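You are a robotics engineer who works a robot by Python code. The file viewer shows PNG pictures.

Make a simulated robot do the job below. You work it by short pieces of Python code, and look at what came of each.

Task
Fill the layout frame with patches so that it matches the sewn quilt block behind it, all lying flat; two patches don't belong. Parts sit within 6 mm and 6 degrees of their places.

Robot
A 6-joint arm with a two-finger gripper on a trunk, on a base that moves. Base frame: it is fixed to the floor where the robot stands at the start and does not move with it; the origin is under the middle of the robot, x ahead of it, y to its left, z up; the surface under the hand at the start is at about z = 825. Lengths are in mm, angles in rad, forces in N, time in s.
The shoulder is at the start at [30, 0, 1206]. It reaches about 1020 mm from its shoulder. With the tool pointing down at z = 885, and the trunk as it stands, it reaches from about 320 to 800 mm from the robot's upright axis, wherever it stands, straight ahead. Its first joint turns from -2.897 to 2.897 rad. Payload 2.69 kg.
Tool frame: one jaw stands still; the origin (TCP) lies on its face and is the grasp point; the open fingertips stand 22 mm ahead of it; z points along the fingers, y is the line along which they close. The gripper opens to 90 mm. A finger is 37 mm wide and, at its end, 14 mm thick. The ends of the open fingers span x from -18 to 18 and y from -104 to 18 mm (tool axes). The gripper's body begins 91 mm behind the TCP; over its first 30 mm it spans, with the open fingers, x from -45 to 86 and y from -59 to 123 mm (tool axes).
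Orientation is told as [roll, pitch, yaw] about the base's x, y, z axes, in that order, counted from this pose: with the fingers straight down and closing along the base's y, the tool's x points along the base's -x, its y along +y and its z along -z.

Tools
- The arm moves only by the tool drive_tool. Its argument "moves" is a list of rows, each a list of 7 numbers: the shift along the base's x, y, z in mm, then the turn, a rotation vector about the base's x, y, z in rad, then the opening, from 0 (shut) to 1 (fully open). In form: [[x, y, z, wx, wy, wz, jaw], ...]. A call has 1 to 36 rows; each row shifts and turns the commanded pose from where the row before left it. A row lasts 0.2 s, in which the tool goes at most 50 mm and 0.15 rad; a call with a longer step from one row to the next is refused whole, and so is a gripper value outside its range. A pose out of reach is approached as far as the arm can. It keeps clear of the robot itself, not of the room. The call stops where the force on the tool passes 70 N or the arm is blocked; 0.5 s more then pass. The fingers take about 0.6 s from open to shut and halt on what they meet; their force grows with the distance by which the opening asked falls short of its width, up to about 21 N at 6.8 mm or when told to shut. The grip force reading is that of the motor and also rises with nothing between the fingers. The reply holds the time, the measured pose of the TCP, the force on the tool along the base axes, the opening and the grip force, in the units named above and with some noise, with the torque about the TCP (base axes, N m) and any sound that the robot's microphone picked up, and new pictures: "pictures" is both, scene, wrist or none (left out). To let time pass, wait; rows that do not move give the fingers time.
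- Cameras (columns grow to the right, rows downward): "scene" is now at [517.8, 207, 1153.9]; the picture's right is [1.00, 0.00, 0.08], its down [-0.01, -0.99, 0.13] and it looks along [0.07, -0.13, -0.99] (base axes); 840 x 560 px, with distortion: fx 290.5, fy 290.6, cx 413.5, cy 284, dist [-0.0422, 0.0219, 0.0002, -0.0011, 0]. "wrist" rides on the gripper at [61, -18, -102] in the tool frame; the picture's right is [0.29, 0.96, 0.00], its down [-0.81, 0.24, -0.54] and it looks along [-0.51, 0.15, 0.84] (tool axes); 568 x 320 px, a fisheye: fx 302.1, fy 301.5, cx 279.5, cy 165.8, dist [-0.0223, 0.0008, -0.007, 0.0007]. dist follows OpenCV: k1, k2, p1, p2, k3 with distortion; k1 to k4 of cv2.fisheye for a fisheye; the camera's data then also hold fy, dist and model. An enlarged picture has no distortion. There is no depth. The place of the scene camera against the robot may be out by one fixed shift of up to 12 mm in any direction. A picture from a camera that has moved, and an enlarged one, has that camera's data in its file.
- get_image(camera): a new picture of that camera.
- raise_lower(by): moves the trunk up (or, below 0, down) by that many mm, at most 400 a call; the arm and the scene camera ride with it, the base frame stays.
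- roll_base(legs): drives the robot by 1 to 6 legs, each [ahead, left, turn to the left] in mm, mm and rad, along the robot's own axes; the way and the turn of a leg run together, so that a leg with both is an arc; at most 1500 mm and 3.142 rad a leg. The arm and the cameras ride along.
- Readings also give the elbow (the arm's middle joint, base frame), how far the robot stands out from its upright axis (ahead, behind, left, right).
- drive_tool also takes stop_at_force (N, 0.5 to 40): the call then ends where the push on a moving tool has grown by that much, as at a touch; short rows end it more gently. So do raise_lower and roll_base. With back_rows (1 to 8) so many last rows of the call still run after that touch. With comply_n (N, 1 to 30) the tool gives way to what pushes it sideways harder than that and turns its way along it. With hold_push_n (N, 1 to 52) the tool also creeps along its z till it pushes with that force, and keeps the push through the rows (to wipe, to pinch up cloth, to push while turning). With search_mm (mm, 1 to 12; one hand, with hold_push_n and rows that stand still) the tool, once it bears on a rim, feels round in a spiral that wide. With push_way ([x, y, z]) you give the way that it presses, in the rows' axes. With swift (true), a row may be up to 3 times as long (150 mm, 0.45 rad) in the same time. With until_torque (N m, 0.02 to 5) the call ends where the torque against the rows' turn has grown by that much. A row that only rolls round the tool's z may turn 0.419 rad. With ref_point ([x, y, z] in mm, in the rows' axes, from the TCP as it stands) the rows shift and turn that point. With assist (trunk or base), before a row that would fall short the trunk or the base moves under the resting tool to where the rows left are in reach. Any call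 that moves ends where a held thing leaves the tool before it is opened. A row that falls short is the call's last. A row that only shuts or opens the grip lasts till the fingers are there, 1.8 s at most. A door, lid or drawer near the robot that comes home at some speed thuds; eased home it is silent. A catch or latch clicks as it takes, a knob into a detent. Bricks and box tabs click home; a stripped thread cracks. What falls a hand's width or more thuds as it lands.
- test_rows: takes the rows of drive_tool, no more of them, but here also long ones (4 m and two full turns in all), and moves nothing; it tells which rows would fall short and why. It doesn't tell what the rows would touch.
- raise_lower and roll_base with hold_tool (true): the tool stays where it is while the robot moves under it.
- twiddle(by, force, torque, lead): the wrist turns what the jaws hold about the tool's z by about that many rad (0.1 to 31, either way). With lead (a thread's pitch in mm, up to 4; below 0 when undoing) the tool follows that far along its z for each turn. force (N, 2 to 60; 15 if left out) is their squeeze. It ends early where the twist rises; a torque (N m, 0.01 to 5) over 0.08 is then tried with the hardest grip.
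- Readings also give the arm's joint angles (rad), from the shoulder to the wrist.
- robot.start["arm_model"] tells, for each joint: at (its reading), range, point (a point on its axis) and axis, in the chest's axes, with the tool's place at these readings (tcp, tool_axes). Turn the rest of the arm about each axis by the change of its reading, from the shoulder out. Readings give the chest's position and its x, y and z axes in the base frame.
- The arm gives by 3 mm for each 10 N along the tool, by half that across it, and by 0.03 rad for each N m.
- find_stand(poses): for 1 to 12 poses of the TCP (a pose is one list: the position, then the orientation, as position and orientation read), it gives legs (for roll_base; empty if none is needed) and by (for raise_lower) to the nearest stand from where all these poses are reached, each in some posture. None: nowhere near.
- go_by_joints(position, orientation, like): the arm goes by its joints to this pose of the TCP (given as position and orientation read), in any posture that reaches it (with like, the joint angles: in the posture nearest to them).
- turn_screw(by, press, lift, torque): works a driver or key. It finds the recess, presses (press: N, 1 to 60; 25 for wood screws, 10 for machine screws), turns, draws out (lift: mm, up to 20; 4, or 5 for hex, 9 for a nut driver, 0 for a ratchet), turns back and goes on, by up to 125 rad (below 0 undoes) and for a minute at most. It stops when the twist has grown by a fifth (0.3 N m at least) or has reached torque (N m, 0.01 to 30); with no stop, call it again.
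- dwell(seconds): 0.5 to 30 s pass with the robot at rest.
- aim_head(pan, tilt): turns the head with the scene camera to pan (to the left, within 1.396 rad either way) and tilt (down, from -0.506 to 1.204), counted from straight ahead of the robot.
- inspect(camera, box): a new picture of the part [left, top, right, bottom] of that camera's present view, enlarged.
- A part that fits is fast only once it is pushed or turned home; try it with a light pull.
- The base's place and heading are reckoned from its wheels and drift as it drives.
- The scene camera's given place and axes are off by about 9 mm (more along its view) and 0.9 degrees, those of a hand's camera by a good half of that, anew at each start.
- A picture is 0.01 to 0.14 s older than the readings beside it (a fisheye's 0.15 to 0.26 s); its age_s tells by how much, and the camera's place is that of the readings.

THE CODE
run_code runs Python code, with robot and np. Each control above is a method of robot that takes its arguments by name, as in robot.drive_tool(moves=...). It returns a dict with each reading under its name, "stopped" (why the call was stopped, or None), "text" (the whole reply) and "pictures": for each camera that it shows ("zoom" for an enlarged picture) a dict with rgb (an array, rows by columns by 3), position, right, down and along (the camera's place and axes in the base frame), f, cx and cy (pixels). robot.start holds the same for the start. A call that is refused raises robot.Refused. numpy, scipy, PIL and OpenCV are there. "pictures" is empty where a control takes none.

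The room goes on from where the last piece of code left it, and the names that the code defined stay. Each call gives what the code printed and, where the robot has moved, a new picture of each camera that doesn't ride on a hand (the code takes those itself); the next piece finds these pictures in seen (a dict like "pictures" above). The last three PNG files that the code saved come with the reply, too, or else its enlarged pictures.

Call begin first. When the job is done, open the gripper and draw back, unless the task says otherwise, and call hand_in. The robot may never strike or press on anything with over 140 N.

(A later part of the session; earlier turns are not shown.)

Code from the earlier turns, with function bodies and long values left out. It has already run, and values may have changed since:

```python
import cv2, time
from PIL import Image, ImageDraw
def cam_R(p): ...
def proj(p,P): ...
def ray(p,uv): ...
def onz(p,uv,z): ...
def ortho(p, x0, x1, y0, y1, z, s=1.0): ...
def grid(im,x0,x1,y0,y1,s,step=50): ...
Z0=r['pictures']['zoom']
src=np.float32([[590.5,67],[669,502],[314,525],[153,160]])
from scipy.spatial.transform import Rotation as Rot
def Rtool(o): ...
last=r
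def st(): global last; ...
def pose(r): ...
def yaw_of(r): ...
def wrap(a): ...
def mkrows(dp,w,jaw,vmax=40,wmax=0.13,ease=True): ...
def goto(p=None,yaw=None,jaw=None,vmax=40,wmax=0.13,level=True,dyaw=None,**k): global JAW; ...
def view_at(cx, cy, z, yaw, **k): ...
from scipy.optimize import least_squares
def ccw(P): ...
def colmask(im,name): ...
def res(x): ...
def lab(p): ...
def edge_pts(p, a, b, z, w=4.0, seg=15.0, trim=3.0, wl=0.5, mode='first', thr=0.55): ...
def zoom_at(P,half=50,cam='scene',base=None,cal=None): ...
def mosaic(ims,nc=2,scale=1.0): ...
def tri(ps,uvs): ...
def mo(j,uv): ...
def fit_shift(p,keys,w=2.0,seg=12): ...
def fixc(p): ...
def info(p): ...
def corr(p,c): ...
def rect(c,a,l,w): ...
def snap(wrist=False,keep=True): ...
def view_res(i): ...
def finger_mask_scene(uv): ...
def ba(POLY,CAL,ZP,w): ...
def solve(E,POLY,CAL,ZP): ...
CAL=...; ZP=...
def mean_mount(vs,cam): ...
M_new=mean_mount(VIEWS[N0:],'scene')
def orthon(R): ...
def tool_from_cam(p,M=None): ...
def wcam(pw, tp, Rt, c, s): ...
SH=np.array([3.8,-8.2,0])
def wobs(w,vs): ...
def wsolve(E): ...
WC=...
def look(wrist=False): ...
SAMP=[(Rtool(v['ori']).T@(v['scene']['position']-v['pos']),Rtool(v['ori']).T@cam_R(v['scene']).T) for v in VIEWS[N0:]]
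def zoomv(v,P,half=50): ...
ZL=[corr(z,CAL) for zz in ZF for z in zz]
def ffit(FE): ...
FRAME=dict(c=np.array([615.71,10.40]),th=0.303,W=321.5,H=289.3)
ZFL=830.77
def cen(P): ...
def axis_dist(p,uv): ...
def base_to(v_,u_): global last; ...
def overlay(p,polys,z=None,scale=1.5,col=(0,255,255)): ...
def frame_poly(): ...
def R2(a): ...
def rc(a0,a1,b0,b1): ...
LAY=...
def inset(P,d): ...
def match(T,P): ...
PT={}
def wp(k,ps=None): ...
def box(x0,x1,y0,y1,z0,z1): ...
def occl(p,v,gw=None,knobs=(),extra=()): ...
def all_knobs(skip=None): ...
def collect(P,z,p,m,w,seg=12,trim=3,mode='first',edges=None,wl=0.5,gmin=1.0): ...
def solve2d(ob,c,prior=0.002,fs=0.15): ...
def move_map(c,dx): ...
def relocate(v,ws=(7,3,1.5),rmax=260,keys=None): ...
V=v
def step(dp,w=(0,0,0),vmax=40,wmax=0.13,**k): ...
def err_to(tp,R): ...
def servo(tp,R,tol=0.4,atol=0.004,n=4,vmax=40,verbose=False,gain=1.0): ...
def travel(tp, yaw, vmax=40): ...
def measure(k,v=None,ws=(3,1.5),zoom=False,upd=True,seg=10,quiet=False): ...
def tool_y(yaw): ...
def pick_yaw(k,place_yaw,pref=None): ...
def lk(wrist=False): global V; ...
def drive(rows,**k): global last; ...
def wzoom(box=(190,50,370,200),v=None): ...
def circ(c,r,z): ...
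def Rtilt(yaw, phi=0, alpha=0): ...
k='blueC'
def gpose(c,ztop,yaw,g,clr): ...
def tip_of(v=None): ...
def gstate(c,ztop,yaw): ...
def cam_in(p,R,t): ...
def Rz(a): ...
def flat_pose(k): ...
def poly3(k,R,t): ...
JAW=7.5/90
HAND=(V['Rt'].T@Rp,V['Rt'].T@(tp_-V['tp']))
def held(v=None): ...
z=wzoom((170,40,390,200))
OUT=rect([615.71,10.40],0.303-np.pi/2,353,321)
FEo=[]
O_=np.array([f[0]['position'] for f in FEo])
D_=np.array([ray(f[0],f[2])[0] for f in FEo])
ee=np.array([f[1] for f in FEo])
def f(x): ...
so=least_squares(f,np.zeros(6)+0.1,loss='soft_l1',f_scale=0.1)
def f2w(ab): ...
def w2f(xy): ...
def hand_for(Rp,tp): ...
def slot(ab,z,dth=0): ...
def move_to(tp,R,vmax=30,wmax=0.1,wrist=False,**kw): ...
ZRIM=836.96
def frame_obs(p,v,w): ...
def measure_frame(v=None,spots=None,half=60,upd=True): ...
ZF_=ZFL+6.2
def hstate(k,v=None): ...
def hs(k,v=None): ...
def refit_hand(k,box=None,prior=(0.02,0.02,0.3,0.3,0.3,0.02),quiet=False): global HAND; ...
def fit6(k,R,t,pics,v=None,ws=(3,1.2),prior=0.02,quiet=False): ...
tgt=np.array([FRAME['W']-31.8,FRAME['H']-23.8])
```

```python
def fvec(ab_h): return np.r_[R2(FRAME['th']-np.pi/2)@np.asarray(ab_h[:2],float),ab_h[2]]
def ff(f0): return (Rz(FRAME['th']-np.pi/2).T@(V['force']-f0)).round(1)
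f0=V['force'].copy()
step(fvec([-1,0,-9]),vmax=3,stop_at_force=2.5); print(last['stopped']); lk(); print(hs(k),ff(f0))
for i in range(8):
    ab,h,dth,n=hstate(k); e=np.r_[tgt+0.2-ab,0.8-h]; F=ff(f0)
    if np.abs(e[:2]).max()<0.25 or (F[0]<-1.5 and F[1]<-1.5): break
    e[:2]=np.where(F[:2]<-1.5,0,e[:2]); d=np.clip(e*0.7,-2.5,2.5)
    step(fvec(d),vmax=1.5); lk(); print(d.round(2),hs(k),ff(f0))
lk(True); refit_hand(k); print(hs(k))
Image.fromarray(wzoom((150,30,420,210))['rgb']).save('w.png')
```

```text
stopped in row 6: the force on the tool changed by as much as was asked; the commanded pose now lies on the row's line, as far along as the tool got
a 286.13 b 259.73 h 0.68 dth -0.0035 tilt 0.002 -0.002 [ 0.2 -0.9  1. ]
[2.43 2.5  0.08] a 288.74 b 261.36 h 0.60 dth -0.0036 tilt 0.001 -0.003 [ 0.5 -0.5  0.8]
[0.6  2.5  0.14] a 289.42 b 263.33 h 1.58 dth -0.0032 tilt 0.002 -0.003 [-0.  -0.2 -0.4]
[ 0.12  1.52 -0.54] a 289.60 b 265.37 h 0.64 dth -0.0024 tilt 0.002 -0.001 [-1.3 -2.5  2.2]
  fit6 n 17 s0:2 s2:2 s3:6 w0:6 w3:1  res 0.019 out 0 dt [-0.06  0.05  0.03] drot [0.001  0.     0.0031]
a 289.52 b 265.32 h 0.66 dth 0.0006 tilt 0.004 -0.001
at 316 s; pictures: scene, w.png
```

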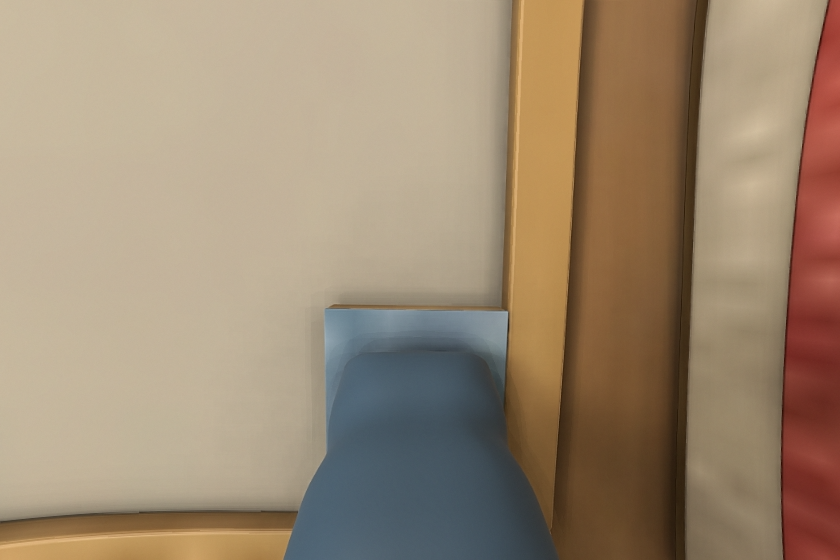

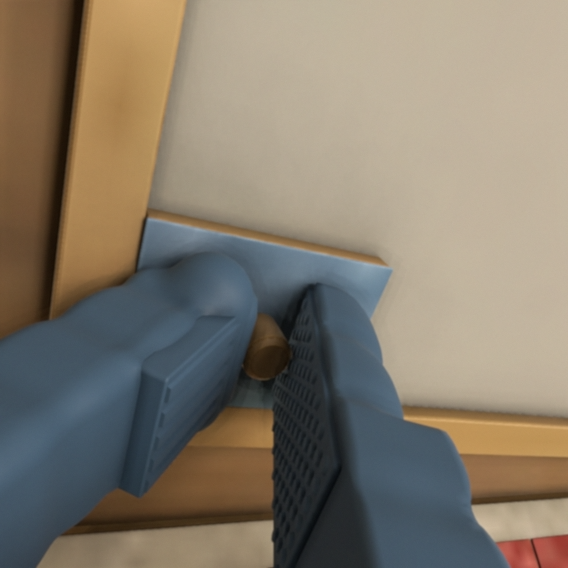

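```python
ZF_=ZFL+6.85
def release(k):
    global JAW
    Rp,t=held(); PT[k]['pose']=np.r_[t[:2],np.arctan2(Rp[1,0],Rp[0,0])]; PT[k]['z']=ZF_; PT[k]['where']='frame'
    JAW=14.5/90; drive([[0,0,0,0,0,0,JAW]]); drive([[0,0,0,0,0,0,JAW]]*2)
    drive([[0,0,d,0,0,0,JAW] for d in (1,2,3,4,6,10,12,12)]); lk()
def fstate(k):
    d=PT[k]; ab=w2f(d['pose'][:2]); return ab,wrap(d['pose'][2]-FRAME['th']+np.pi/2)
def fs(k):
    ab,dth=fstate(k); nom=cen(LAY[k])+[(FRAME['W']-320)/2,(FRAME['H']-288)/2]
    return '%s a %.2f b %.2f dth %.4f | off nominal %.2f %.2f'%(k,*ab,dth,*(ab-nom))
release(k)
yw=FRAME['th']
def hover_over(c,ztop,yaw,h=55,back=38): return gpose(np.asarray(c)-tool_y(yaw)*back,ztop,yaw,h,0)
move_to(*hover_over(PT[k]['pose'][:2],ZF_,yw)); print(fs(k)); pz=measure(k,zoom=True); print(fs(k))
print(fit6(k,*flat_pose(k),[pz]))
overlay(pz,[wp(k)],ZF_,1.2).save('a.png')
measure_frame(upd=False)
```

```text
blueC a 289.52 b 265.32 dth 0.0006 | off nominal 0.92 0.77
measure blueC 20 edges [0, 1, 2, 3] moved [-0.155  0.154  0.   ] res 0.039 out 0 sg [0.29 0.35 0.76]
blueC a 289.33 b 265.21 dth 0.0007 | off nominal 0.73 0.66
  fit6 n 28 s0:8 s1:6 s2:8 s3:6  res 0.019 out 0 dt [-0.02  0.05 -0.18] drot [-0.0082 -0.0011  0.0001]
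(array([[ 0.29617524,  0.955133  , -0.00108689],
       [-0.95509859,  0.29617393,  0.00822671],
       [ 0.00817951, -0.00139846,  0.99996557]]), array([767.94646245, -80.13266831, 837.43915873]))
frame 3 pics {0: 0, 1: 11, 2: 4, 3: 0} moved [ 1.137e-01 -1.298e-01 -1.000e-04] res 0.005 per edge [nan, -0.0, -0.0, nan] [0.84 0.52 0.46]
at 321 s; pictures: scene, a.png
```

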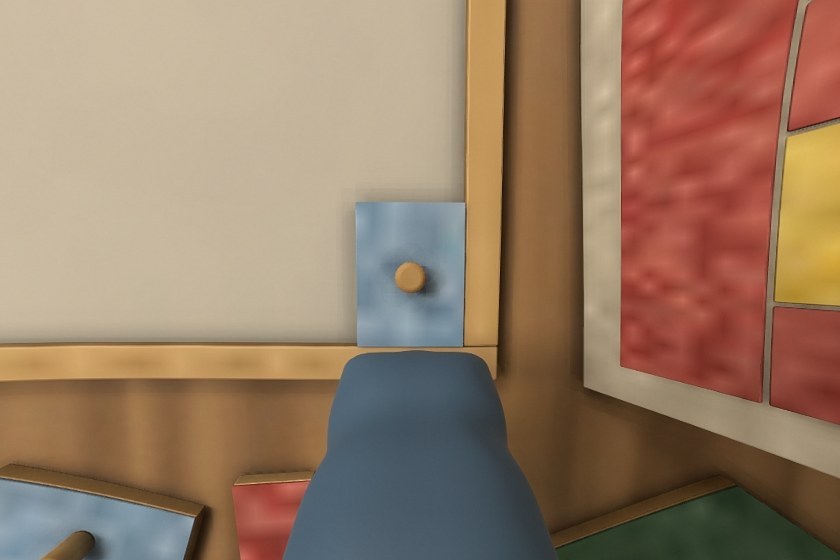

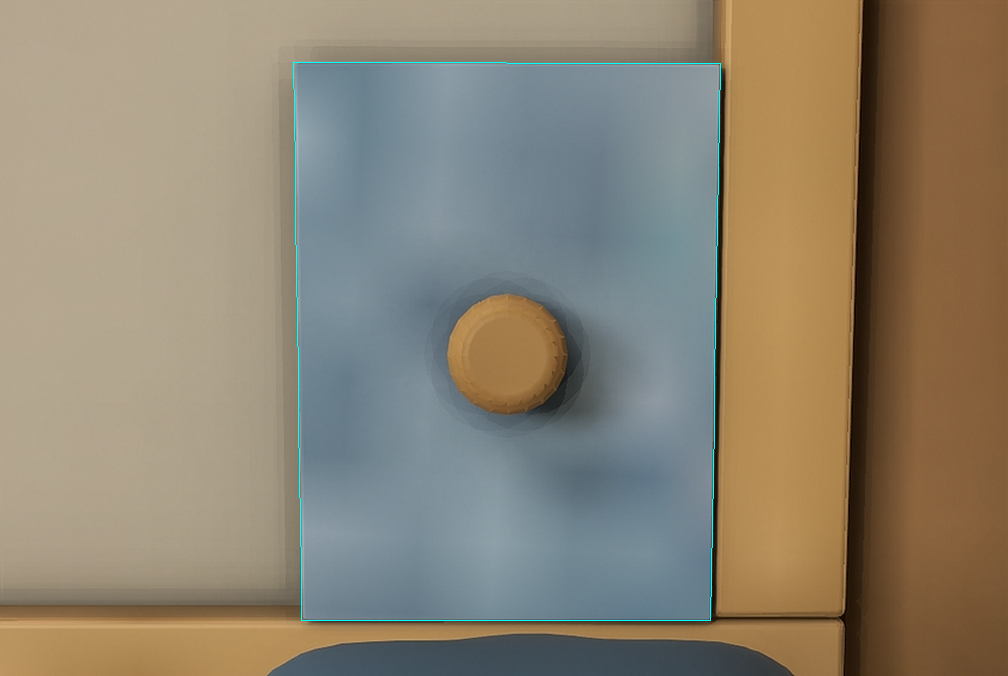

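```python
obj=np.array([(0,288,0),(320,288,0),(320,0,0),(0,0,0)],np.float64)
Kz=np.array([[Z0['f'],0,Z0['cx']-.5],[0,Z0['f'],Z0['cy']-.5],[0,0,1]])
ok,rv,tv=cv2.solvePnP(obj,src.astype(np.float64),Kz,None,flags=cv2.SOLVEPNP_IPPE)
pq=corr(Z0,CAL); Rq=cam_R(pq).T@Rot.from_rotvec(rv.ravel()).as_matrix(); tq=cam_R(pq).T@tv.ravel()+pq['position']
QB=np.array([(-16,-16,0),(336,-16,0),(336,304,0),(-16,304,0)])@Rq.T+tq
QBf=np.c_[(QB[:,:2]-[615.71,10.4])@R2(0.303-np.pi/2)+[160.6,144.5],QB[:,2]]; print(QBf.round(1),np.abs(proj(pq,obj@Rq.T+tq)-src).max())
def board_clear(tp,R):
    # least distance of the hand's body from the quilt board (and its stand)
    pts=np.array([(x,y,z) for x in np.linspace(-45,86,4) for y in np.linspace(-59,123,5) for z in (-91,-121)]+[(x,y,z) for x in (-70,0,100) for y in (-70,0,130) for z in (-160,-220,-300)]+[(x,y,z) for x in (-20,20) for y in (-62,22) for z in (-20,-60)],float)@R.T+tp
    q=np.c_[w2f(pts[:,:2]),pts[:,2]]
    g=np.array([QBf[0]+(QBf[1]-QBf[0])*s_+(QBf[3]-QBf[0])*t_ for s_ in np.linspace(0,1,36) for t_ in np.linspace(0,1,33)])
    return np.linalg.norm(q[:,None]-g[None],axis=2).min()
print(board_clear(*hand_for(*slot(tgt,ZF_))))
class Halt(Exception): pass
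def cur_yaw():
    x=-V['Rt'][:,0]; return np.arctan2(x[1],x[0])
def transit(tp,R,vmax=35):
    y0=cur_yaw(); x=-R[:,0]; y1=np.arctan2(x[1],x[0])
    for s_ in np.linspace(0,1,9):
        cl=board_clear(V['tp']*(1-s_)+np.asarray(tp)*s_,Rz((y1-y0)*s_)@V['Rt'])
        if cl<25: raise Halt('board too near on the way %.1f at %.2f'%(cl,s_))
    if abs(y1-y0)>2.6:
        step((np.asarray(tp)-V['tp'])/2,[0,0,(y1-y0)/2],vmax,0.12); lk()
    s_=move_to(tp,R,vmax,0.12)
    if s_: raise Halt(s_)
    if np.linalg.norm(V['tp']-tp)>10: raise Halt('fell short '+str(V['tp']-tp))
def check_there(k,tol=1.5):
    p0=PT[k]['pose'].copy(); pics=[V['sc']]+([V['wc']] if 'wc' in V else [])
    out=fit6(k,*flat_pose(k),pics,prior=np.array([.02,.02,5,5,5,.02]),quiet=True)
    if out is None: raise Halt('patch not seen')
    ob=sum([collect(wp(k,np.r_[out[1][:2],np.arctan2(out[0][1,0],out[0][0,0])]),PT[k]['z'],p,occl(p,V,gw=V['gw']),1.5,seg=7,gmin=2.0) for p in pics],[])
    good=sum(abs(o[3])<0.5 for o in ob)
    d=out[1][:2]-p0[:2]
    if good<6 or np.linalg.norm(d)>tol: raise Halt('patch not where expected: %s good %d of %d'%(d.round(2),good,len(ob)))
    return out
def pick(k,yaw,grip=7.5):
    global JAW,HAND
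    d=PT[k]; z=d['z']
    JAW=20/90
    if board_clear(*gpose(d['pose'][:2],z,yaw,0,0))<20: raise Halt('board too near')
    transit(*hover_over(d['pose'][:2],z,yaw,h=60,back=25 if k not in('green','redL1','redL2') else 10))
    p0=d['pose'].copy()
    if measure(k) is None or np.linalg.norm(d['pose'][:2]-p0[:2])>2.5: raise Halt('patch moved?')
    c=d['pose'][:2].copy()
    move_to(*gpose(c,z,yaw,45,2),vmax=12)
    move_to(*gpose(c,z,yaw,19,2),vmax=9,wrist=True); check_there(k); f0=V['force'].copy()
    dp,w=err_to(*gpose(c,z,yaw,19,2))
    if np.linalg.norm(dp[:2])>2.2: step(dp*0.7); lk()
    dp,w=err_to(*gpose(c,z,yaw,6.5,1.5)); step(dp*[0.7,0.7,1],vmax=3,stop_at_force=2.5); s1=last['stopped']
    JAW=14/90; drive([[0,0,0,0,0,0,JAW]]); lk(True); g1=gstate(c,z,yaw)
    if s1 and tip_of()[2]-z>8: raise Halt('touched early '+g1)
    out=check_there(k,3); c=out[1][:2]
    for i in range(3):
        dp,w=err_to(*gpose(c,z,yaw,0.6,0.6)); dp[:2]*=0.6
        step(np.r_[dp[:2],dp[2]-0.5],vmax=0.7,stop_at_force=1.8); s2=last['stopped']; lk()
        if tip_of()[2]-z<1.25: break
    g2=gstate(c,z,yaw); print('  pick',k,'|',g1,'|',g2,(V['force']-f0).round(1))
    if tip_of()[2]-z>1.8: raise Halt('not down '+g2)
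    JAW=grip/90; drive([[0,0,0,0,0,0,JAW]]); lk(True); gw,gf=last['grip_width'],last['grasp_force']
    out=fit6(k,*flat_pose(k),[V['sc'],V['wc']],prior=np.array([.02,.02,1,1,1,.02]))
    HAND=(V['Rt'].T@out[0],V['Rt'].T@(out[1]-V['tp'])); d['where']='hand'
    drive([[0,0,a,0,0,0,JAW] for a in (1,2,3,3)]); s_=last['stopped']; lk(True)
    print('  grip',gw,gf,'->',last['grip_width'],last['grasp_force'])
    if s_ or last['grasp_force']<3: raise Halt('lost it')
    refit_hand(k,prior=(.02,.02,.1,.1,.1,.02))
    step([0,0,45],vmax=15); lk()
for kk in ('brown1','blueA','brown2','blueB'):
    print(kk,PT[kk]['pose'],wrap(FRAME['th']-np.pi/2-PT[kk]['pose'][2]))
k='brown1'; yw=pick_yaw(k,FRAME['th'],pref=1.2); print(yw)
pick(k,yw)
Image.fromarray(wzoom((150,30,420,210))['rgb']).save('w.png')
```

```text
[[  -6.   328.7  830.4]
 [ 345.3  349.5  831.2]
 [ 335.3  508.5 1108.7]
 [ -16.1  487.8 1107.9]] 0.6477117650201762
69.17528589446071
brown1 [ 877.80134104 -399.2898843    -2.98900313] 1.7181219167492747
blueA [ 726.05419742 -405.29641083   -1.20813696] -0.06274425225067759
brown2 [ 811.76781169 -400.6675973    -2.73129259] 1.460411381295545
blueB [ 654.89519781 -250.82728536   -3.13013144] 1.8592502241222073
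1.7233858516085299
measure brown1 14 edges [0, 1, 2, 3] moved [ 0.267 -0.091 -0.008] res 0.165 out 1 sg [0.38 0.41 1.52]
too few
Traceback (most recent call last):
  File "code50", line 71, in <module>
    pick(k,yw)
    ~~~~^^^^^^
  File "code50", line 53, in pick
    out=check_there(k,3); c=out[1][:2]
  File "code50", line 31, in check_there
    if out is None: raise Halt('patch not seen')
                    ^^^^^^^^^^^^^^^^^^^^^^^^^^^^
Halt: patch not seen
at 332 s; pictures: scene
```

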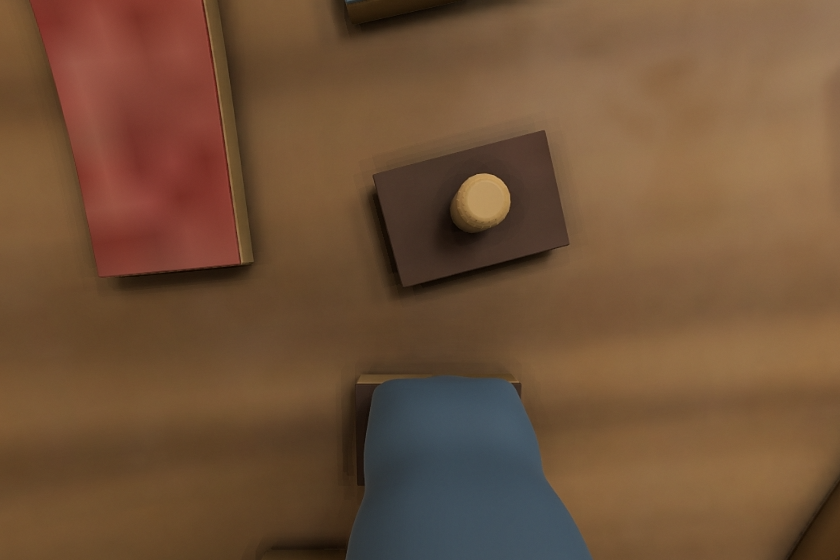

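```python
z=wzoom((180,50,380,220))
def showmask(p,k,scale=1.2):
    m=occl(p,V,gw=V['gw']); q=dict(p); im=p['rgb'].copy()
    cs_,_=cv2.findContours(m,cv2.RETR_LIST,cv2.CHAIN_APPROX_NONE); cv2.drawContours(im,cs_,-1,(255,0,255),1); q['rgb']=im
    return np.array(overlay(q,[wp(k) if PT[k]['where']!='hand' else poly3(k,*held())],PT[k]['z'],scale))
mosaic([showmask(z,k),showmask(zoomv(V,[*PT[k]['pose'][:2],ZP],90),k,1)]).save('w.png'); print(gstate(PT[k]['pose'][:2],ZP,yw),V['gw'])
```

```text
along 0.10 clr 1.86 gap 6.53 13.7
at 332 s; pictures: w.png
```

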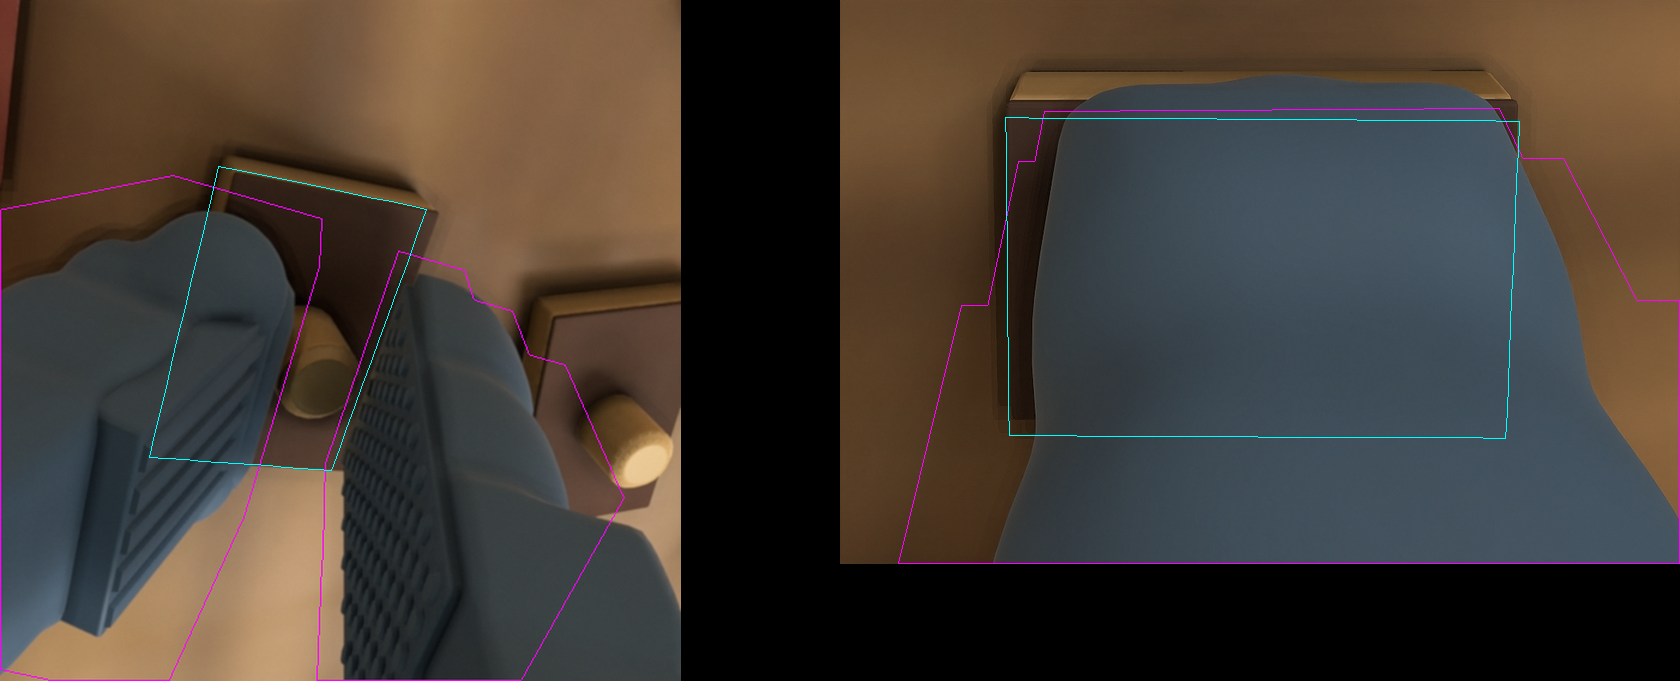

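```python
_sp=np.array([(np.cos(a)*np.cos(b),np.sin(a)*np.cos(b),np.sin(b)) for a in np.arange(0,6.28,0.39) for b in np.arange(-1.57,1.58,0.39)])
def sph(c,r): return _sp*r+c
FB=[box(-17,17,0.5,12.5,14,22.3),box(-18,18,0.3,15,-2,16),box(-18.5,18.5,0,17,-30,-2)]
def occl(p,v,gw=None,knobs=(),extra=()):
    h,w=p['rgb'].shape[:2]; m=np.zeros((h,w),np.uint8); gw=v.get('gw',last['grip_width']) if gw is None else gw
    zc=4.5+0.33*(gw-10)
    L=FB+[np.r_[sph((9.5,-gw-9.5,zc),10.3),sph((-9.5,-gw-9.5,zc),10.3)],np.r_[sph((10,-gw-17,zc-6),10),sph((-10,-gw-17,zc-6),10),sph((10,-gw*0.5-33,-35),14),sph((-10,-gw*0.5-33,-35),14),box(-17,17,-gw*0.6-12,-gw*0.6-11,-28,-27)]]
    hs_=[b@v['Rt'].T+v['tp'] for b in L]
    for c in knobs:
        if np.hypot(c[0]-p['position'][0],c[1]-p['position'][1])<400: hs_.append(np.array([(c[0]+7.5*np.cos(a),c[1]+7.5*np.sin(a),c[2]+z) for a in np.arange(0,6.28,0.5) for z in (0,13.2)]))
    hs_+=list(extra)
    for H in hs_:
        Q=(H-p['position'])@cam_R(p).T
        if (Q[:,2]<3).all(): continue
        if p.get('model')=='fisheye': uv=proj(p,H); uv=uv[uv[:,0]>-9000]
        else:
            Q[:,2]=np.maximum(Q[:,2],3); uv=Q[:,:2]/Q[:,2:]*p['f']+[p['cx'],p['cy']]
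            if p.get('model')=='radial':
                u2=proj(p,H); ok=u2[:,0]>-9000; uv[ok]=u2[ok]
        if len(uv)<3: continue
        cv2.fillConvexPoly(m,cv2.convexHull(np.clip(uv,-20000,20000).astype(np.int32)),1)
    return m
def collect(P,z,p,m,w,seg=12,trim=3,mode='first',edges=None,wl=0.5,gmin=1.0):
    out=[]; h,wd=m.shape
    for e in (range(len(P)) if edges is None else edges):
        a=P[e]; b=P[(e+1)%len(P)]; t=(b-a)/np.linalg.norm(b-a); n=np.array([t[1],-t[0]])
        for q,g in edge_pts(p,a,b,z,w=w,seg=seg,trim=trim,mode=mode,wl=wl):
            ch=proj(p,[[*(q+t*i*seg/2+n*j*0.8),z] for i in (-1,0,1) for j in (-1,0,1)]).round().astype(int)
            if g<gmin or m[np.clip(ch[:,1],0,h-1),np.clip(ch[:,0],0,wd-1)].any(): continue
            out.append((e,q,n,float((q-a)@n)))
    return out
def small(k): return np.ptp(PT[k]['T'],axis=0).min()<45
def hpics(k,R,t,v=None):
    v=v or V; P=poly3(k,R,t); P=np.concatenate([a+(b-a)*np.linspace(0,1,8)[:,None] for a,b in zip(P,np.roll(P,-1,0))])
    if 'wc' not in v:
        v['wrist']=fixc(robot.get_image(camera='wrist')['pictures']['wrist']); v['wc']=wcam(v['wrist'],v['tp_raw'],v['Rt'],WC,SH)
    uv=proj(v['wc'],P); lo=np.clip(uv.min(0)-14,[120,0],[440,320]); hi=np.clip(uv.max(0)+14,[120,0],[440,320])
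    return [v['sc'],wzoom([int(lo[0]),int(lo[1]),int(hi[0]),int(hi[1])],v)]
def fit6(k,R,t,pics,v=None,ws=(2.5,1.0),prior=0.02,quiet=False):
    global FIT
    v=v or V; T=PT[k]['T']; Ri,ti=R.copy(),t.copy(); prior=np.ones(6)*prior
    for w in ws:
        O=[];D=[];A_=[];N_=[];I_=[];Wt=[]
        for ip,p in enumerate(pics):
            lab(p)
            kn=np.array([(7.5*np.cos(a),7.5*np.sin(a),z) for a in np.arange(0,6.28,0.5) for z in (0,13.2)])@R.T+t
            m=occl(p,v,gw=v['gw'],extra=[kn],knobs=all_knobs(k)); q=cam_in(p,R,t)
            for e,pt,n,d in collect(T,0,q,m,w,seg=3.5 if small(k) and len(T)==4 and np.ptp(T,axis=0).max()<70 else 6,trim=1.2 if len(T)==4 else 3,gmin=0.7):
                dd=R@(np.r_[pt,0]-q['position']); O.append(p['position']); D.append(dd/np.linalg.norm(dd)); A_.append(T[e]); N_.append(n); I_.append((ip,e)); Wt.append(0.6 if ip else 1.0)
        if len(O)<6: print('too few'); return None
        O,D,A_,N_,Wt=map(np.array,(O,D,A_,N_,Wt))
        def f(x):
            Rx=Rot.from_rotvec(x[3:]/40).as_matrix()@R; tx=t+x[:3]
            o=(O-tx)@Rx; d=D@Rx; W=o[:,:2]-d[:,:2]*(o[:,2]/d[:,2])[:,None]
            return np.r_[((W-A_)*N_).sum(1)*Wt,np.r_[tx-ti,Rot.from_matrix(Rx@Ri.T).as_rotvec()*40]*prior]
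        npr=len(O)
        def loss(fs,kind):
            def L(z):
                r=np.array([z,np.ones_like(z),np.zeros_like(z)])
                a=z[:npr]
                if kind==0: s_=np.sqrt(1+a); r[0,:npr]=2*(s_-1); r[1,:npr]=1/s_; r[2,:npr]=-0.5/s_**3
                else: r[0,:npr]=np.log1p(a); r[1,:npr]=1/(1+a); r[2,:npr]=-1/(1+a)**2
                return r
            return L
        so=least_squares(f,np.zeros(6),loss=loss(.15,0),f_scale=0.15); so=least_squares(f,so.x,loss=loss(.15,1),f_scale=0.15)
        R=Rot.from_rotvec(so.x[3:]/40).as_matrix()@R; t=t+so.x[:3]
    r_=so.fun[:-6]; FIT=dict(n=len(r_),good=int((np.abs(r_)<0.3).sum()),res=np.median(np.abs(r_)))
    if not quiet: print('  fit6 n',len(r_),''.join('%s%d:%d '%('sw'[min(i[0],1)],i[1],I_.count(i)) for i in sorted(set(I_))),'res %.3f'%np.median(np.abs(r_)),'out',int((np.abs(r_)>0.3).sum()),'dt',(t-ti).round(2),'drot',Rot.from_matrix(R@Ri.T).as_rotvec().round(4))
    return R,t
def check_there(k,tol=1.5,quiet=True):
    p0=PT[k]['pose'].copy()
    out=fit6(k,*flat_pose(k),hpics(k,*flat_pose(k)),prior=np.array([.02,.02,5,5,5,.05]),quiet=quiet)
    if out is None: raise Halt('patch not seen')
    d=out[1][:2]-p0[:2]
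    if FIT['good']<max(6,0.6*FIT['n']) or np.linalg.norm(d)>tol: raise Halt('patch not where expected: %s %s'%(d.round(2),FIT))
    PT[k]['pose']=np.r_[out[1][:2],np.arctan2(out[0][1,0],out[0][0,0])]
    return out
def refit_hand(k,prior=(0.05,0.05,0.3,0.3,0.3,0.05),quiet=False):
    global HAND
    out=fit6(k,*held(),hpics(k,*held()),prior=np.array(prior),quiet=quiet)
    if out is None or FIT['good']<0.55*FIT['n']: raise Halt('held patch not matched')
    HAND=(V['Rt'].T@out[0],V['Rt'].T@(out[1]-V['tp']))
check_there(k,3,quiet=False)
mosaic([showmask(z,k),showmask(zoomv(V,[*PT[k]['pose'][:2],ZP],90),k,1)]).save('w.png')
```

```text
fit6 n 17 s0:2 w0:8 w1:2 w2:3 w3:2  res 0.022 out 0 dt [-2.31 -0.27  0.  ] drot [0.     0.     0.0059]
at 332 s; pictures: w.png
```

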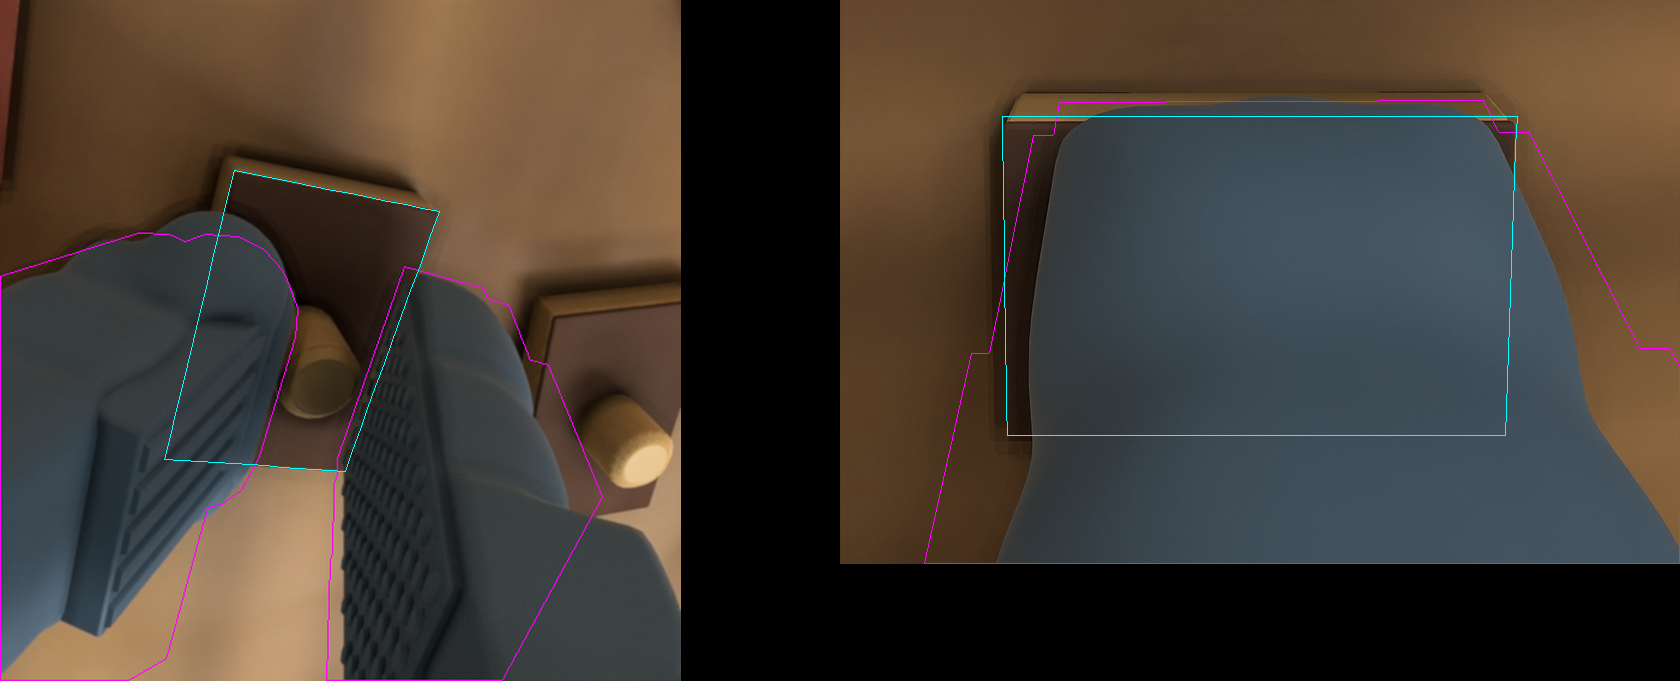

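```python
import inspect as _ins
def occl(p,v,gw=None,knobs=(),extra=()):
    h,w=p['rgb'].shape[:2]; m=np.zeros((h,w),np.uint8); gw=v.get('gw',last['grip_width']) if gw is None else gw
    zc=4.5+0.33*(gw-10)
    L=FB+[np.r_[sph((11.5,-gw-10.2,zc+3),10.3),sph((-10,-gw-9.5,zc),10.3)],np.r_[sph((10.5,-gw-17,zc-6),10),sph((-10,-gw-17,zc-6),10),sph((10,-gw*0.5-33,-35),14),sph((-10,-gw*0.5-33,-35),14),box(-17,17,-gw*0.6-12,-gw*0.6-11,-28,-27)]]
    hs_=[b@v['Rt'].T+v['tp'] for b in L]
    for c in knobs:
        if np.hypot(c[0]-p['position'][0],c[1]-p['position'][1])<400: hs_.append(np.array([(c[0]+7.5*np.cos(a),c[1]+7.5*np.sin(a),c[2]+z) for a in np.arange(0,6.28,0.5) for z in (0,13.2)]))
    hs_+=list(extra)
    for H in hs_:
        Q=(H-p['position'])@cam_R(p).T
        if (Q[:,2]<3).all(): continue
        if p.get('model')=='fisheye': uv=proj(p,H); uv=uv[uv[:,0]>-9000]
        else:
            Q[:,2]=np.maximum(Q[:,2],3); uv=Q[:,:2]/Q[:,2:]*p['f']+[p['cx'],p['cy']]
            if p.get('model')=='radial':
                u2=proj(p,H); ok=u2[:,0]>-9000; uv[ok]=u2[ok]
        if len(uv)<3: continue
        cv2.fillConvexPoly(m,cv2.convexHull(np.clip(uv,-20000,20000).astype(np.int32)),1)
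    return m
FB[0]=box(-17,17,0.5,13.3,14,22.3)
WCAL=[]
def keep_cal(k):
    p=hpics(k,*flat_pose(k))[1]; P=wp(k); z=PT[k]['z']
    ob=collect(P,z,p,occl(p,V,knobs=all_knobs()),1.5,seg=8)
    for e,q,n,d in ob:
        dd=np.r_[q,z]-p['position']; WCAL.append(dict(k=k,ray=cam_R(p)@dd/np.linalg.norm(dd),tp=V['tp_raw'],Rt=V['Rt'],a=P[e],n=n,z=z,t=V['t']))
def pick_a(k,yaw):
    global JAW
    d=PT[k]; z=d['z']; JAW=20/90
    if board_clear(*gpose(d['pose'][:2],z,yaw,0,0))<20: raise Halt('board too near')
    transit(*hover_over(d['pose'][:2],z,yaw,h=60,back=25 if k not in('green','redL1','redL2') else 10))
    p0=d['pose'].copy()
    if measure(k,zoom=small(k) and np.ptp(d['T'],axis=0).max()<70) is None or np.linalg.norm(d['pose'][:2]-p0[:2])>2.5: raise Halt('patch moved?')
    c=d['pose'][:2].copy()
    move_to(*gpose(c,z,yaw,45,2),vmax=12)
    move_to(*gpose(c,z,yaw,19,2),vmax=9); keep_cal(k); p0=d['pose'].copy(); check_there(k); d['pose']=p0
    dp,w=err_to(*gpose(c,z,yaw,19,2))
    if np.linalg.norm(dp[:2])>2.2: step(dp*0.7); lk()
    dp,w=err_to(*gpose(c,z,yaw,6.5,1.0)); step(dp*[0.7,0.7,1],vmax=3,stop_at_force=2.5); s1=last['stopped']
    JAW=14/90; drive([[0,0,0,0,0,0,JAW]]); lk()
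    if s1 and tip_of()[2]-z>8: raise Halt('touched early '+gstate(c,z,yaw))
    check_there(k,3.5)
def pick_b(k,yaw,grip=7.5):
    global JAW,HAND
    d=PT[k]; z=d['z']; c=d['pose'][:2].copy(); g1=gstate(c,z,yaw); f0=V['force'].copy()
    for i in range(3):
        dp,w=err_to(*gpose(c,z,yaw,0.6,0.5)); dp[:2]*=0.7
        step(np.r_[dp[:2],dp[2]-0.5],vmax=0.7,stop_at_force=1.8); lk()
        if tip_of()[2]-z<1.25: break
    g2=gstate(c,z,yaw); print('  pick',k,'|',g1,'|',g2,(V['force']-f0).round(1))
    if tip_of()[2]-z>1.8: raise Halt('not down '+g2)
    JAW=grip/90; drive([[0,0,0,0,0,0,JAW]]); lk(); gw,gf=last['grip_width'],last['grasp_force']
    out=fit6(k,*flat_pose(k),hpics(k,*flat_pose(k)),prior=np.array([.02,.02,2,2,2,.05]))
    HAND=(V['Rt'].T@out[0],V['Rt'].T@(out[1]-V['tp'])); d['where']='hand'
    drive([[0,0,a,0,0,0,JAW] for a in (1,2,3,3)]); s_=last['stopped']; lk()
    print('  grip',gw,gf,'->',last['grip_width'],last['grasp_force'],'knob in tool',HAND[1].round(2))
    if s_ or last['grasp_force']<3: raise Halt('lost it')
    refit_hand(k)
    step([0,0,45],vmax=15); lk()
def pick(k,yaw,grip=7.5): pick_a(k,yaw); pick_b(k,yaw,grip)
pick_b(k,yw)
def fpoly(k,ab=None,dth=0):
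    if ab is None: ab,dth=fstate(k)
    return PT[k]['T']@R2(dth).T+ab
def seps(P,Q):
    # best separating axis between convex polygons: gap and the normal pointing from Q to P
    best=None
    for S,O_,sg in ((Q,P,1),(P,Q,-1)):
        for a,b in zip(S,np.roll(S,-1,0)):
            t=(b-a)/np.linalg.norm(b-a); n=np.array([t[1],-t[0]]); g=((O_-a)@n).min()
            if best is None or g>best[0]: best=(g,n*sg)
    return best
def gaps(k,ab,dth=0,lim=8):
    P=fpoly(k,ab,dth); out={}
    for nm,g,n in (('L',P[:,0].min(),(1,0)),('R',FRAME['W']-P[:,0].max(),(-1,0)),('B',P[:,1].min(),(0,1)),('T',FRAME['H']-P[:,1].max(),(0,-1))):
        if g<lim: out[nm]=(g-0.05,np.array(n,float))
    for j,d in PT.items():
        if j!=k and d['where']=='frame':
            g,n=seps(P,fpoly(j))
            if g<lim: out[j]=(g-0.1,n)
    return out
def gs(G): return ' '.join('%s:%.2f'%(j,g) for j,(g,n) in G.items())
def nominal(k): return cen(LAY[k])+[(FRAME['W']-320)/2,(FRAME['H']-288)/2]
def seat(k,against,dth=0):
    # where the patch touches the named neighbours
    ab=nominal(k)
    for i in range(4):
        G=gaps(k,ab,dth,30); Am=np.array([G[j][1] for j in against]); ab=ab+np.linalg.lstsq(Am,-np.array([G[j][0] for j in against]),rcond=0.2)[0]
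    return ab
ab=seat(k,['T','blueC']); print(ab,nominal(k),gs(gaps(k,ab)))
transit(*hand_for(*slot(ab+[-3,-3],ZF_+50))); print(hs(k))
move_to(*hand_for(*slot(ab+[-3,-3],ZF_+12)),vmax=10); refit_hand(k); print(hs(k))
Image.fromarray(showmask(wzoom((150,30,420,210)),k)).save('w.png')
```

```text
pick brown1 | along 0.02 clr -0.47 gap 6.53 | along -0.15 clr 0.27 gap 0.73 [0.1 0.1 0.3]
  fit6 n 15 s0:3 w0:8 w2:3 w3:1  res 0.004 out 0 dt [-1.27 -0.3   0.03] drot [0.0002 0.0002 0.0179]
  grip 11.0 12.0 -> 11.0 11.6 knob in tool [ 0.06 -9.1  19.87]
  fit6 n 14 s0:3 w0:8 w2:2 w3:1  res 0.012 out 0 dt [0.02 0.   0.22] drot [ 0.0069  0.0007 -0.0028]
[241.75652332 265.32      ] [240.6  264.55] T:0.00 blueC:-0.00
a 238.42 b 261.43 h 48.60 dth -0.0015 tilt -0.008 0.005
  fit6 n 12 w0:8 w2:3 w3:1  res 0.006 out 0 dt [ 0.04 -0.02 -0.07] drot [-0.0014  0.0022  0.0028]
a 238.08 b 260.71 h 12.11 dth 0.0023 tilt -0.001 0.001
at 346 s; pictures: scene, w.png
```

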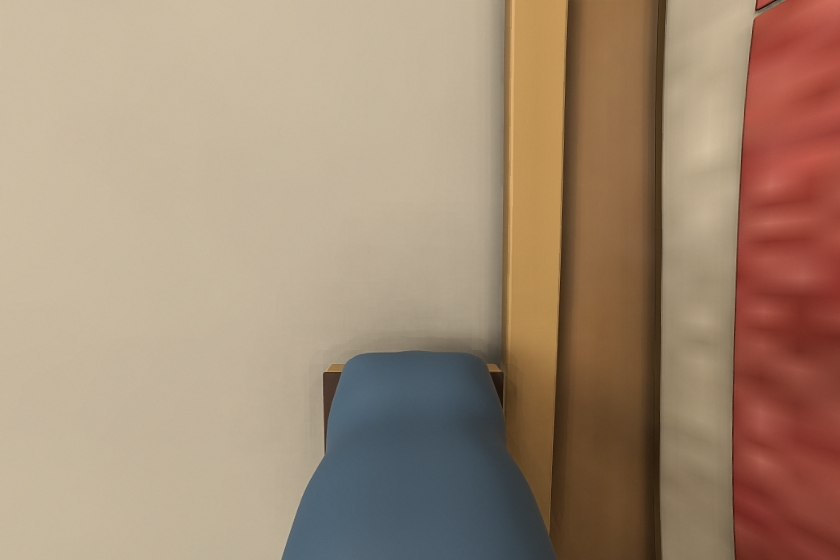

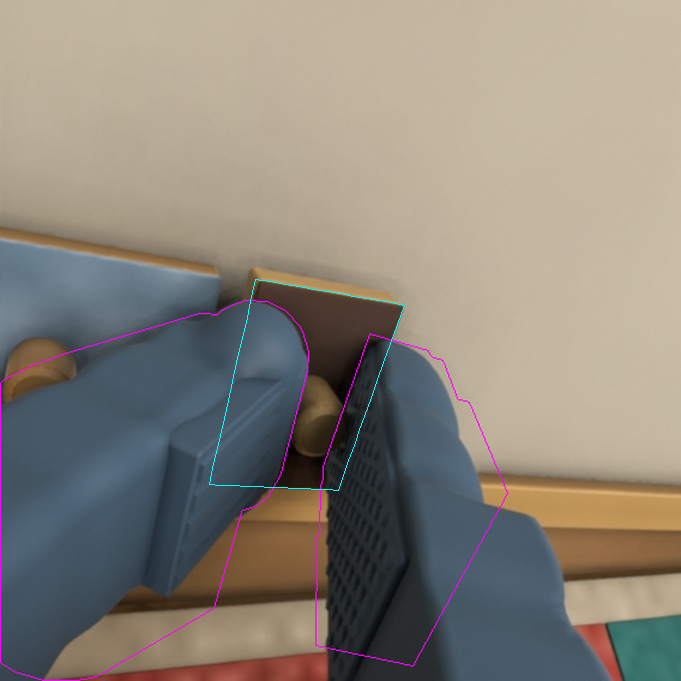

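```python
def lower_in(k,ab_in,dth_t=0,need=1.0,n=6):
    # from about 10 mm over the floor down into the frame
    for i in range(n):
        ab,h,dth,tl=hstate(k); G=gaps(k,ab,dth); g=min([x[0] for x in G.values()] or [9])
        half=np.linalg.norm(PT[k]['T'],axis=1).max()
        rot_ok=abs(dth-dth_t)*half<0.5 and np.linalg.norm(tl)*half<0.9
        if g>need and (rot_ok or i>=3) and np.linalg.norm(ab-ab_in)<3 and h<13: break
        dp,w=err_to(*hand_for(*slot(ab_in,ZF_+9.5,dth_t)))
        if rot_ok: w=w*0; dp=fvec(np.r_[ab_in-ab,9.5-h])
        step(dp*0.7,w*0.7,vmax=3); lk(); print('  adj',hs(k),'gap %.2f'%min([x[0] for x in gaps(k,*hstate(k)[0:3:2]).values()] or [9]))
    else: raise Halt('cannot line up')
    f0=V['force'].copy()
    for i in range(3):
        ab,h,dth,tl=hstate(k)
        step(fvec(np.r_[(ab_in-ab)*0.4,0.8-h]),vmax=2,stop_at_force=2.2); s_=last['stopped']; lk()
        ab,h,dth,tl=hstate(k); print('  down',hs(k),ff(f0),'touch' if s_ else '',gs(gaps(k,ab,dth)))
        if h<2.0: return f0
        if s_ and ff(f0)[2]>0.7: raise Halt('landed high')
    raise Halt('not down')
def slide_to(k,against,f0,over=0.15,n=9,dth_t=None):
    for i in range(n):
        ab,h,dth,tl=hstate(k); G=gaps(k,ab,dth,40); F=ff(f0)
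        need=[]; done=True
        for j in against:
            g,nn=G[j]; fn=F[:2]@nn
            if (g<0.08) or (fn>1.6 and g<0.7): need.append(0.0 if fn<4 else -0.3)
            else: need.append(g+over); done=False
        if done and h<1.6: break
        if np.linalg.norm(F[:2])>7: raise Halt('pushing too hard %s %s'%(F,gs(G)))
        d=np.linalg.lstsq(np.array([G[j][1] for j in against]),-np.array(need),rcond=0.2)[0]
        L=np.linalg.norm(d); d=d*(0.75 if L>0.8 else 1.0)*min(1,4/max(L,1e-6))
        dz=np.clip((0.5-h)*0.6,-1,1) if F[2]<1.5 else 0.3
        w=[0,0,0]
        step(fvec(np.r_[d,dz]),w,vmax=1.2); lk()
        if np.linalg.norm(ff(f0))>1.8: refit_hand(k,quiet=True)
        ab,h,dth,tl=hstate(k); print('  slide',hs(k),ff(f0),gs(gaps(k,ab,dth,5)))
def after(k,yaw,others=()):
    transit(*hover_over(PT[k]['pose'][:2],ZF_,yaw,h=55 if np.ptp(PT[k]['T'],axis=0).max()<130 else 85,back=30),vmax=20)
    pz=measure(k,zoom=True,ws=(1.5,0.7))
    for j in others: measure(j,ws=(1.0,0.7),quiet=True); print('  ',fs(j))
    print(fs(k),'|',gs(gaps(k,*fstate(k),lim=6)))
    return pz
f0=lower_in(k,ab+[-2.5,-2.5])
slide_to(k,['T','blueC'],f0)
release(k)
pz=after(k,FRAME['th'],['blueC'])
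Image.fromarray(zoomv(V,[*PT[k]['pose'][:2],ZF_],130)['rgb']).save('a.png')
```

```text
down a 239.45 b 263.13 h 0.81 dth 0.0022 tilt -0.001 0.001 [-0.3  0.1 -0.3]  T:2.16 blueC:2.29
  slide a 240.80 b 263.71 h 0.67 dth 0.0018 tilt -0.000 -0.000 [-0.4  0.1  0.6] T:1.58 blueC:0.94
  slide a 241.17 b 264.79 h 1.28 dth -0.0002 tilt 0.000 -0.003 [-1.8 -0.6  0.2] T:0.53 blueC:0.58
  slide a 241.43 b 265.48 h 0.70 dth 0.0071 tilt -0.000 0.001 [-1.  -1.8  0.5] T:-0.27 blueC:0.19
  slide a 241.40 b 265.45 h 0.78 dth 0.0070 tilt -0.000 0.002 [-1.4 -2.8  0.6] T:-0.24 blueC:0.22
  slide a 241.40 b 265.45 h 0.78 dth 0.0070 tilt -0.000 0.002 [-1.  -2.2  0.2] T:-0.24 blueC:0.22
  slide a 241.48 b 265.46 h 0.68 dth 0.0066 tilt 0.001 0.002 [-4.  -1.5  1.4] T:-0.25 blueC:0.15
measure brown1 14 edges [0, 1, 2, 3] moved [ 0.045 -0.51  -0.006] res 0.032 out 0 sg [0.4  0.36 1.35]
   blueC a 289.70 b 265.21 dth -0.0001 | off nominal 1.10 0.66
brown1 a 241.98 b 265.35 dth 0.0001 | off nominal 1.38 0.80 | T:-0.04 blueC:0.14
at 362 s; pictures: scene, a.png
```

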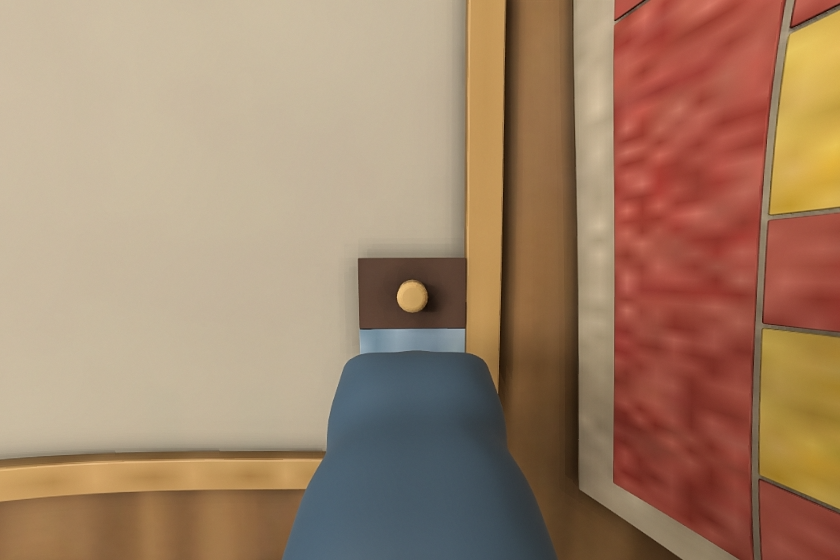

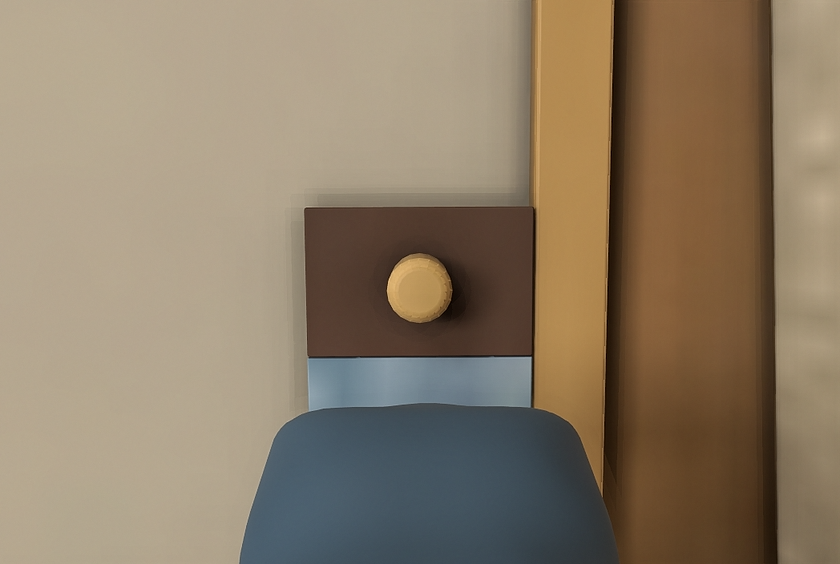

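```python
def place(k,against,back,others=(),yaw=None,need=1.0):
    ab=seat(k,against); ab_in=ab+np.asarray(back,float); print('seat',ab.round(2),gs(gaps(k,ab)),'| entry',gs(gaps(k,ab_in)))
    if board_clear(*hand_for(*slot(ab,ZF_)))<20: raise Halt('board too near')
    transit(*hand_for(*slot(ab_in,ZF_+50)))
    move_to(*hand_for(*slot(ab_in,ZF_+24)),vmax=10)
    dp,w=err_to(*hand_for(*slot(ab_in,ZF_+10))); step(dp*[0.7,0.7,1],w*0.7,vmax=5,stop_at_force=3); lk(); refit_hand(k); print('  hover',hs(k))
    f0=lower_in(k,ab_in,need=need)
    slide_to(k,against,f0)
    y_=cur_yaw(); release(k)
    return after(k,y_,others)
k='blueA'; yw=pick_yaw(k,FRAME['th'],pref=0.4); print(yw)
pick(k,yw)
pz=place(k,['T','brown1'],[-2.5,-2.5],['brown1'])
Image.fromarray(zoomv(V,[*PT[k]['pose'][:2],ZF_],190)['rgb']).save('a.png')
```

```text
0.3626593670186886
measure blueA 16 edges [0, 2, 3] moved [ 0.022 -0.062  0.   ] res 0.046 out 0 sg [0.39 0.49 0.79]
  pick blueA | along -0.66 clr -0.29 gap 6.61 | along 0.21 clr 0.88 gap 1.21 [-0.6  0.2 -0.1]
  fit6 n 41 s0:5 s2:5 s3:8 w0:16 w1:3 w3:4  res 0.035 out 4 dt [-0.49  0.36 -0.03] drot [-0.0006  0.     -0.0113]
  grip 10.9 9.6 -> 10.9 9.7 knob in tool [ 0.42 -9.29 19.68]
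  fit6 n 41 s0:5 s2:5 s3:8 w0:16 w1:3 w3:4  res 0.025 out 4 dt [ 0.02  0.01 -0.12] drot [-0.0044  0.0035 -0.0003]
seat [178.42 265.32] T:0.00 brown1:-0.00 | entry T:2.50 brown1:2.50
  fit6 n 41 s0:5 s2:5 s3:8 w0:16 w1:3 w3:4  res 0.028 out 4 dt [ 0.02 -0.01 -0.02] drot [-0.0023  0.0032 -0.0001]
  hover a 175.01 b 263.26 h 9.55 dth -0.0015 tilt 0.001 0.002
  down a 174.75 b 263.76 h 0.76 dth -0.0015 tilt 0.001 0.002 [0.5 0.1 0.2]  T:1.49 brown1:3.63
  slide a 178.36 b 263.66 h 0.14 dth -0.0016 tilt 0.001 0.003 [0.8 0.5 0.4] T:1.59 brown1:0.02
  slide a 178.70 b 264.83 h 0.53 dth -0.0014 tilt 0.001 0.002 [ 0.2 -0.4  0.2] T:0.43 brown1:-0.31
  slide a 177.87 b 265.31 h 0.48 dth 0.0003 tilt 0.003 0.005 [ 1.  -1.5  0.7] T:-0.01 brown1:0.55
  slide a 178.12 b 265.41 h 1.01 dth 0.0006 tilt 0.001 0.016 [ 0.2 -3.   0.3] T:-0.11 brown1:0.30
  slide a 178.30 b 265.37 h 0.85 dth 0.0006 tilt 0.001 0.015 [-0.4 -3.6  1.4] T:-0.08 brown1:0.11
  slide a 178.59 b 265.35 h 0.32 dth -0.0006 tilt 0.005 0.009 [-2.4 -4.3  3.1] T:-0.06 brown1:-0.18
measure blueA 18 edges [0, 2, 3] moved [-0.284  0.354  0.001] res 0.052 out 0 sg [0.32 0.49 0.64]
too few edges brown1
   brown1 a 241.98 b 265.35 dth 0.0001 | off nominal 1.38 0.80
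blueA a 178.17 b 265.19 dth -0.0000 | off nominal 1.57 0.64 | T:0.13 brown1:0.25
at 405 s; pictures: scene, a.png
```

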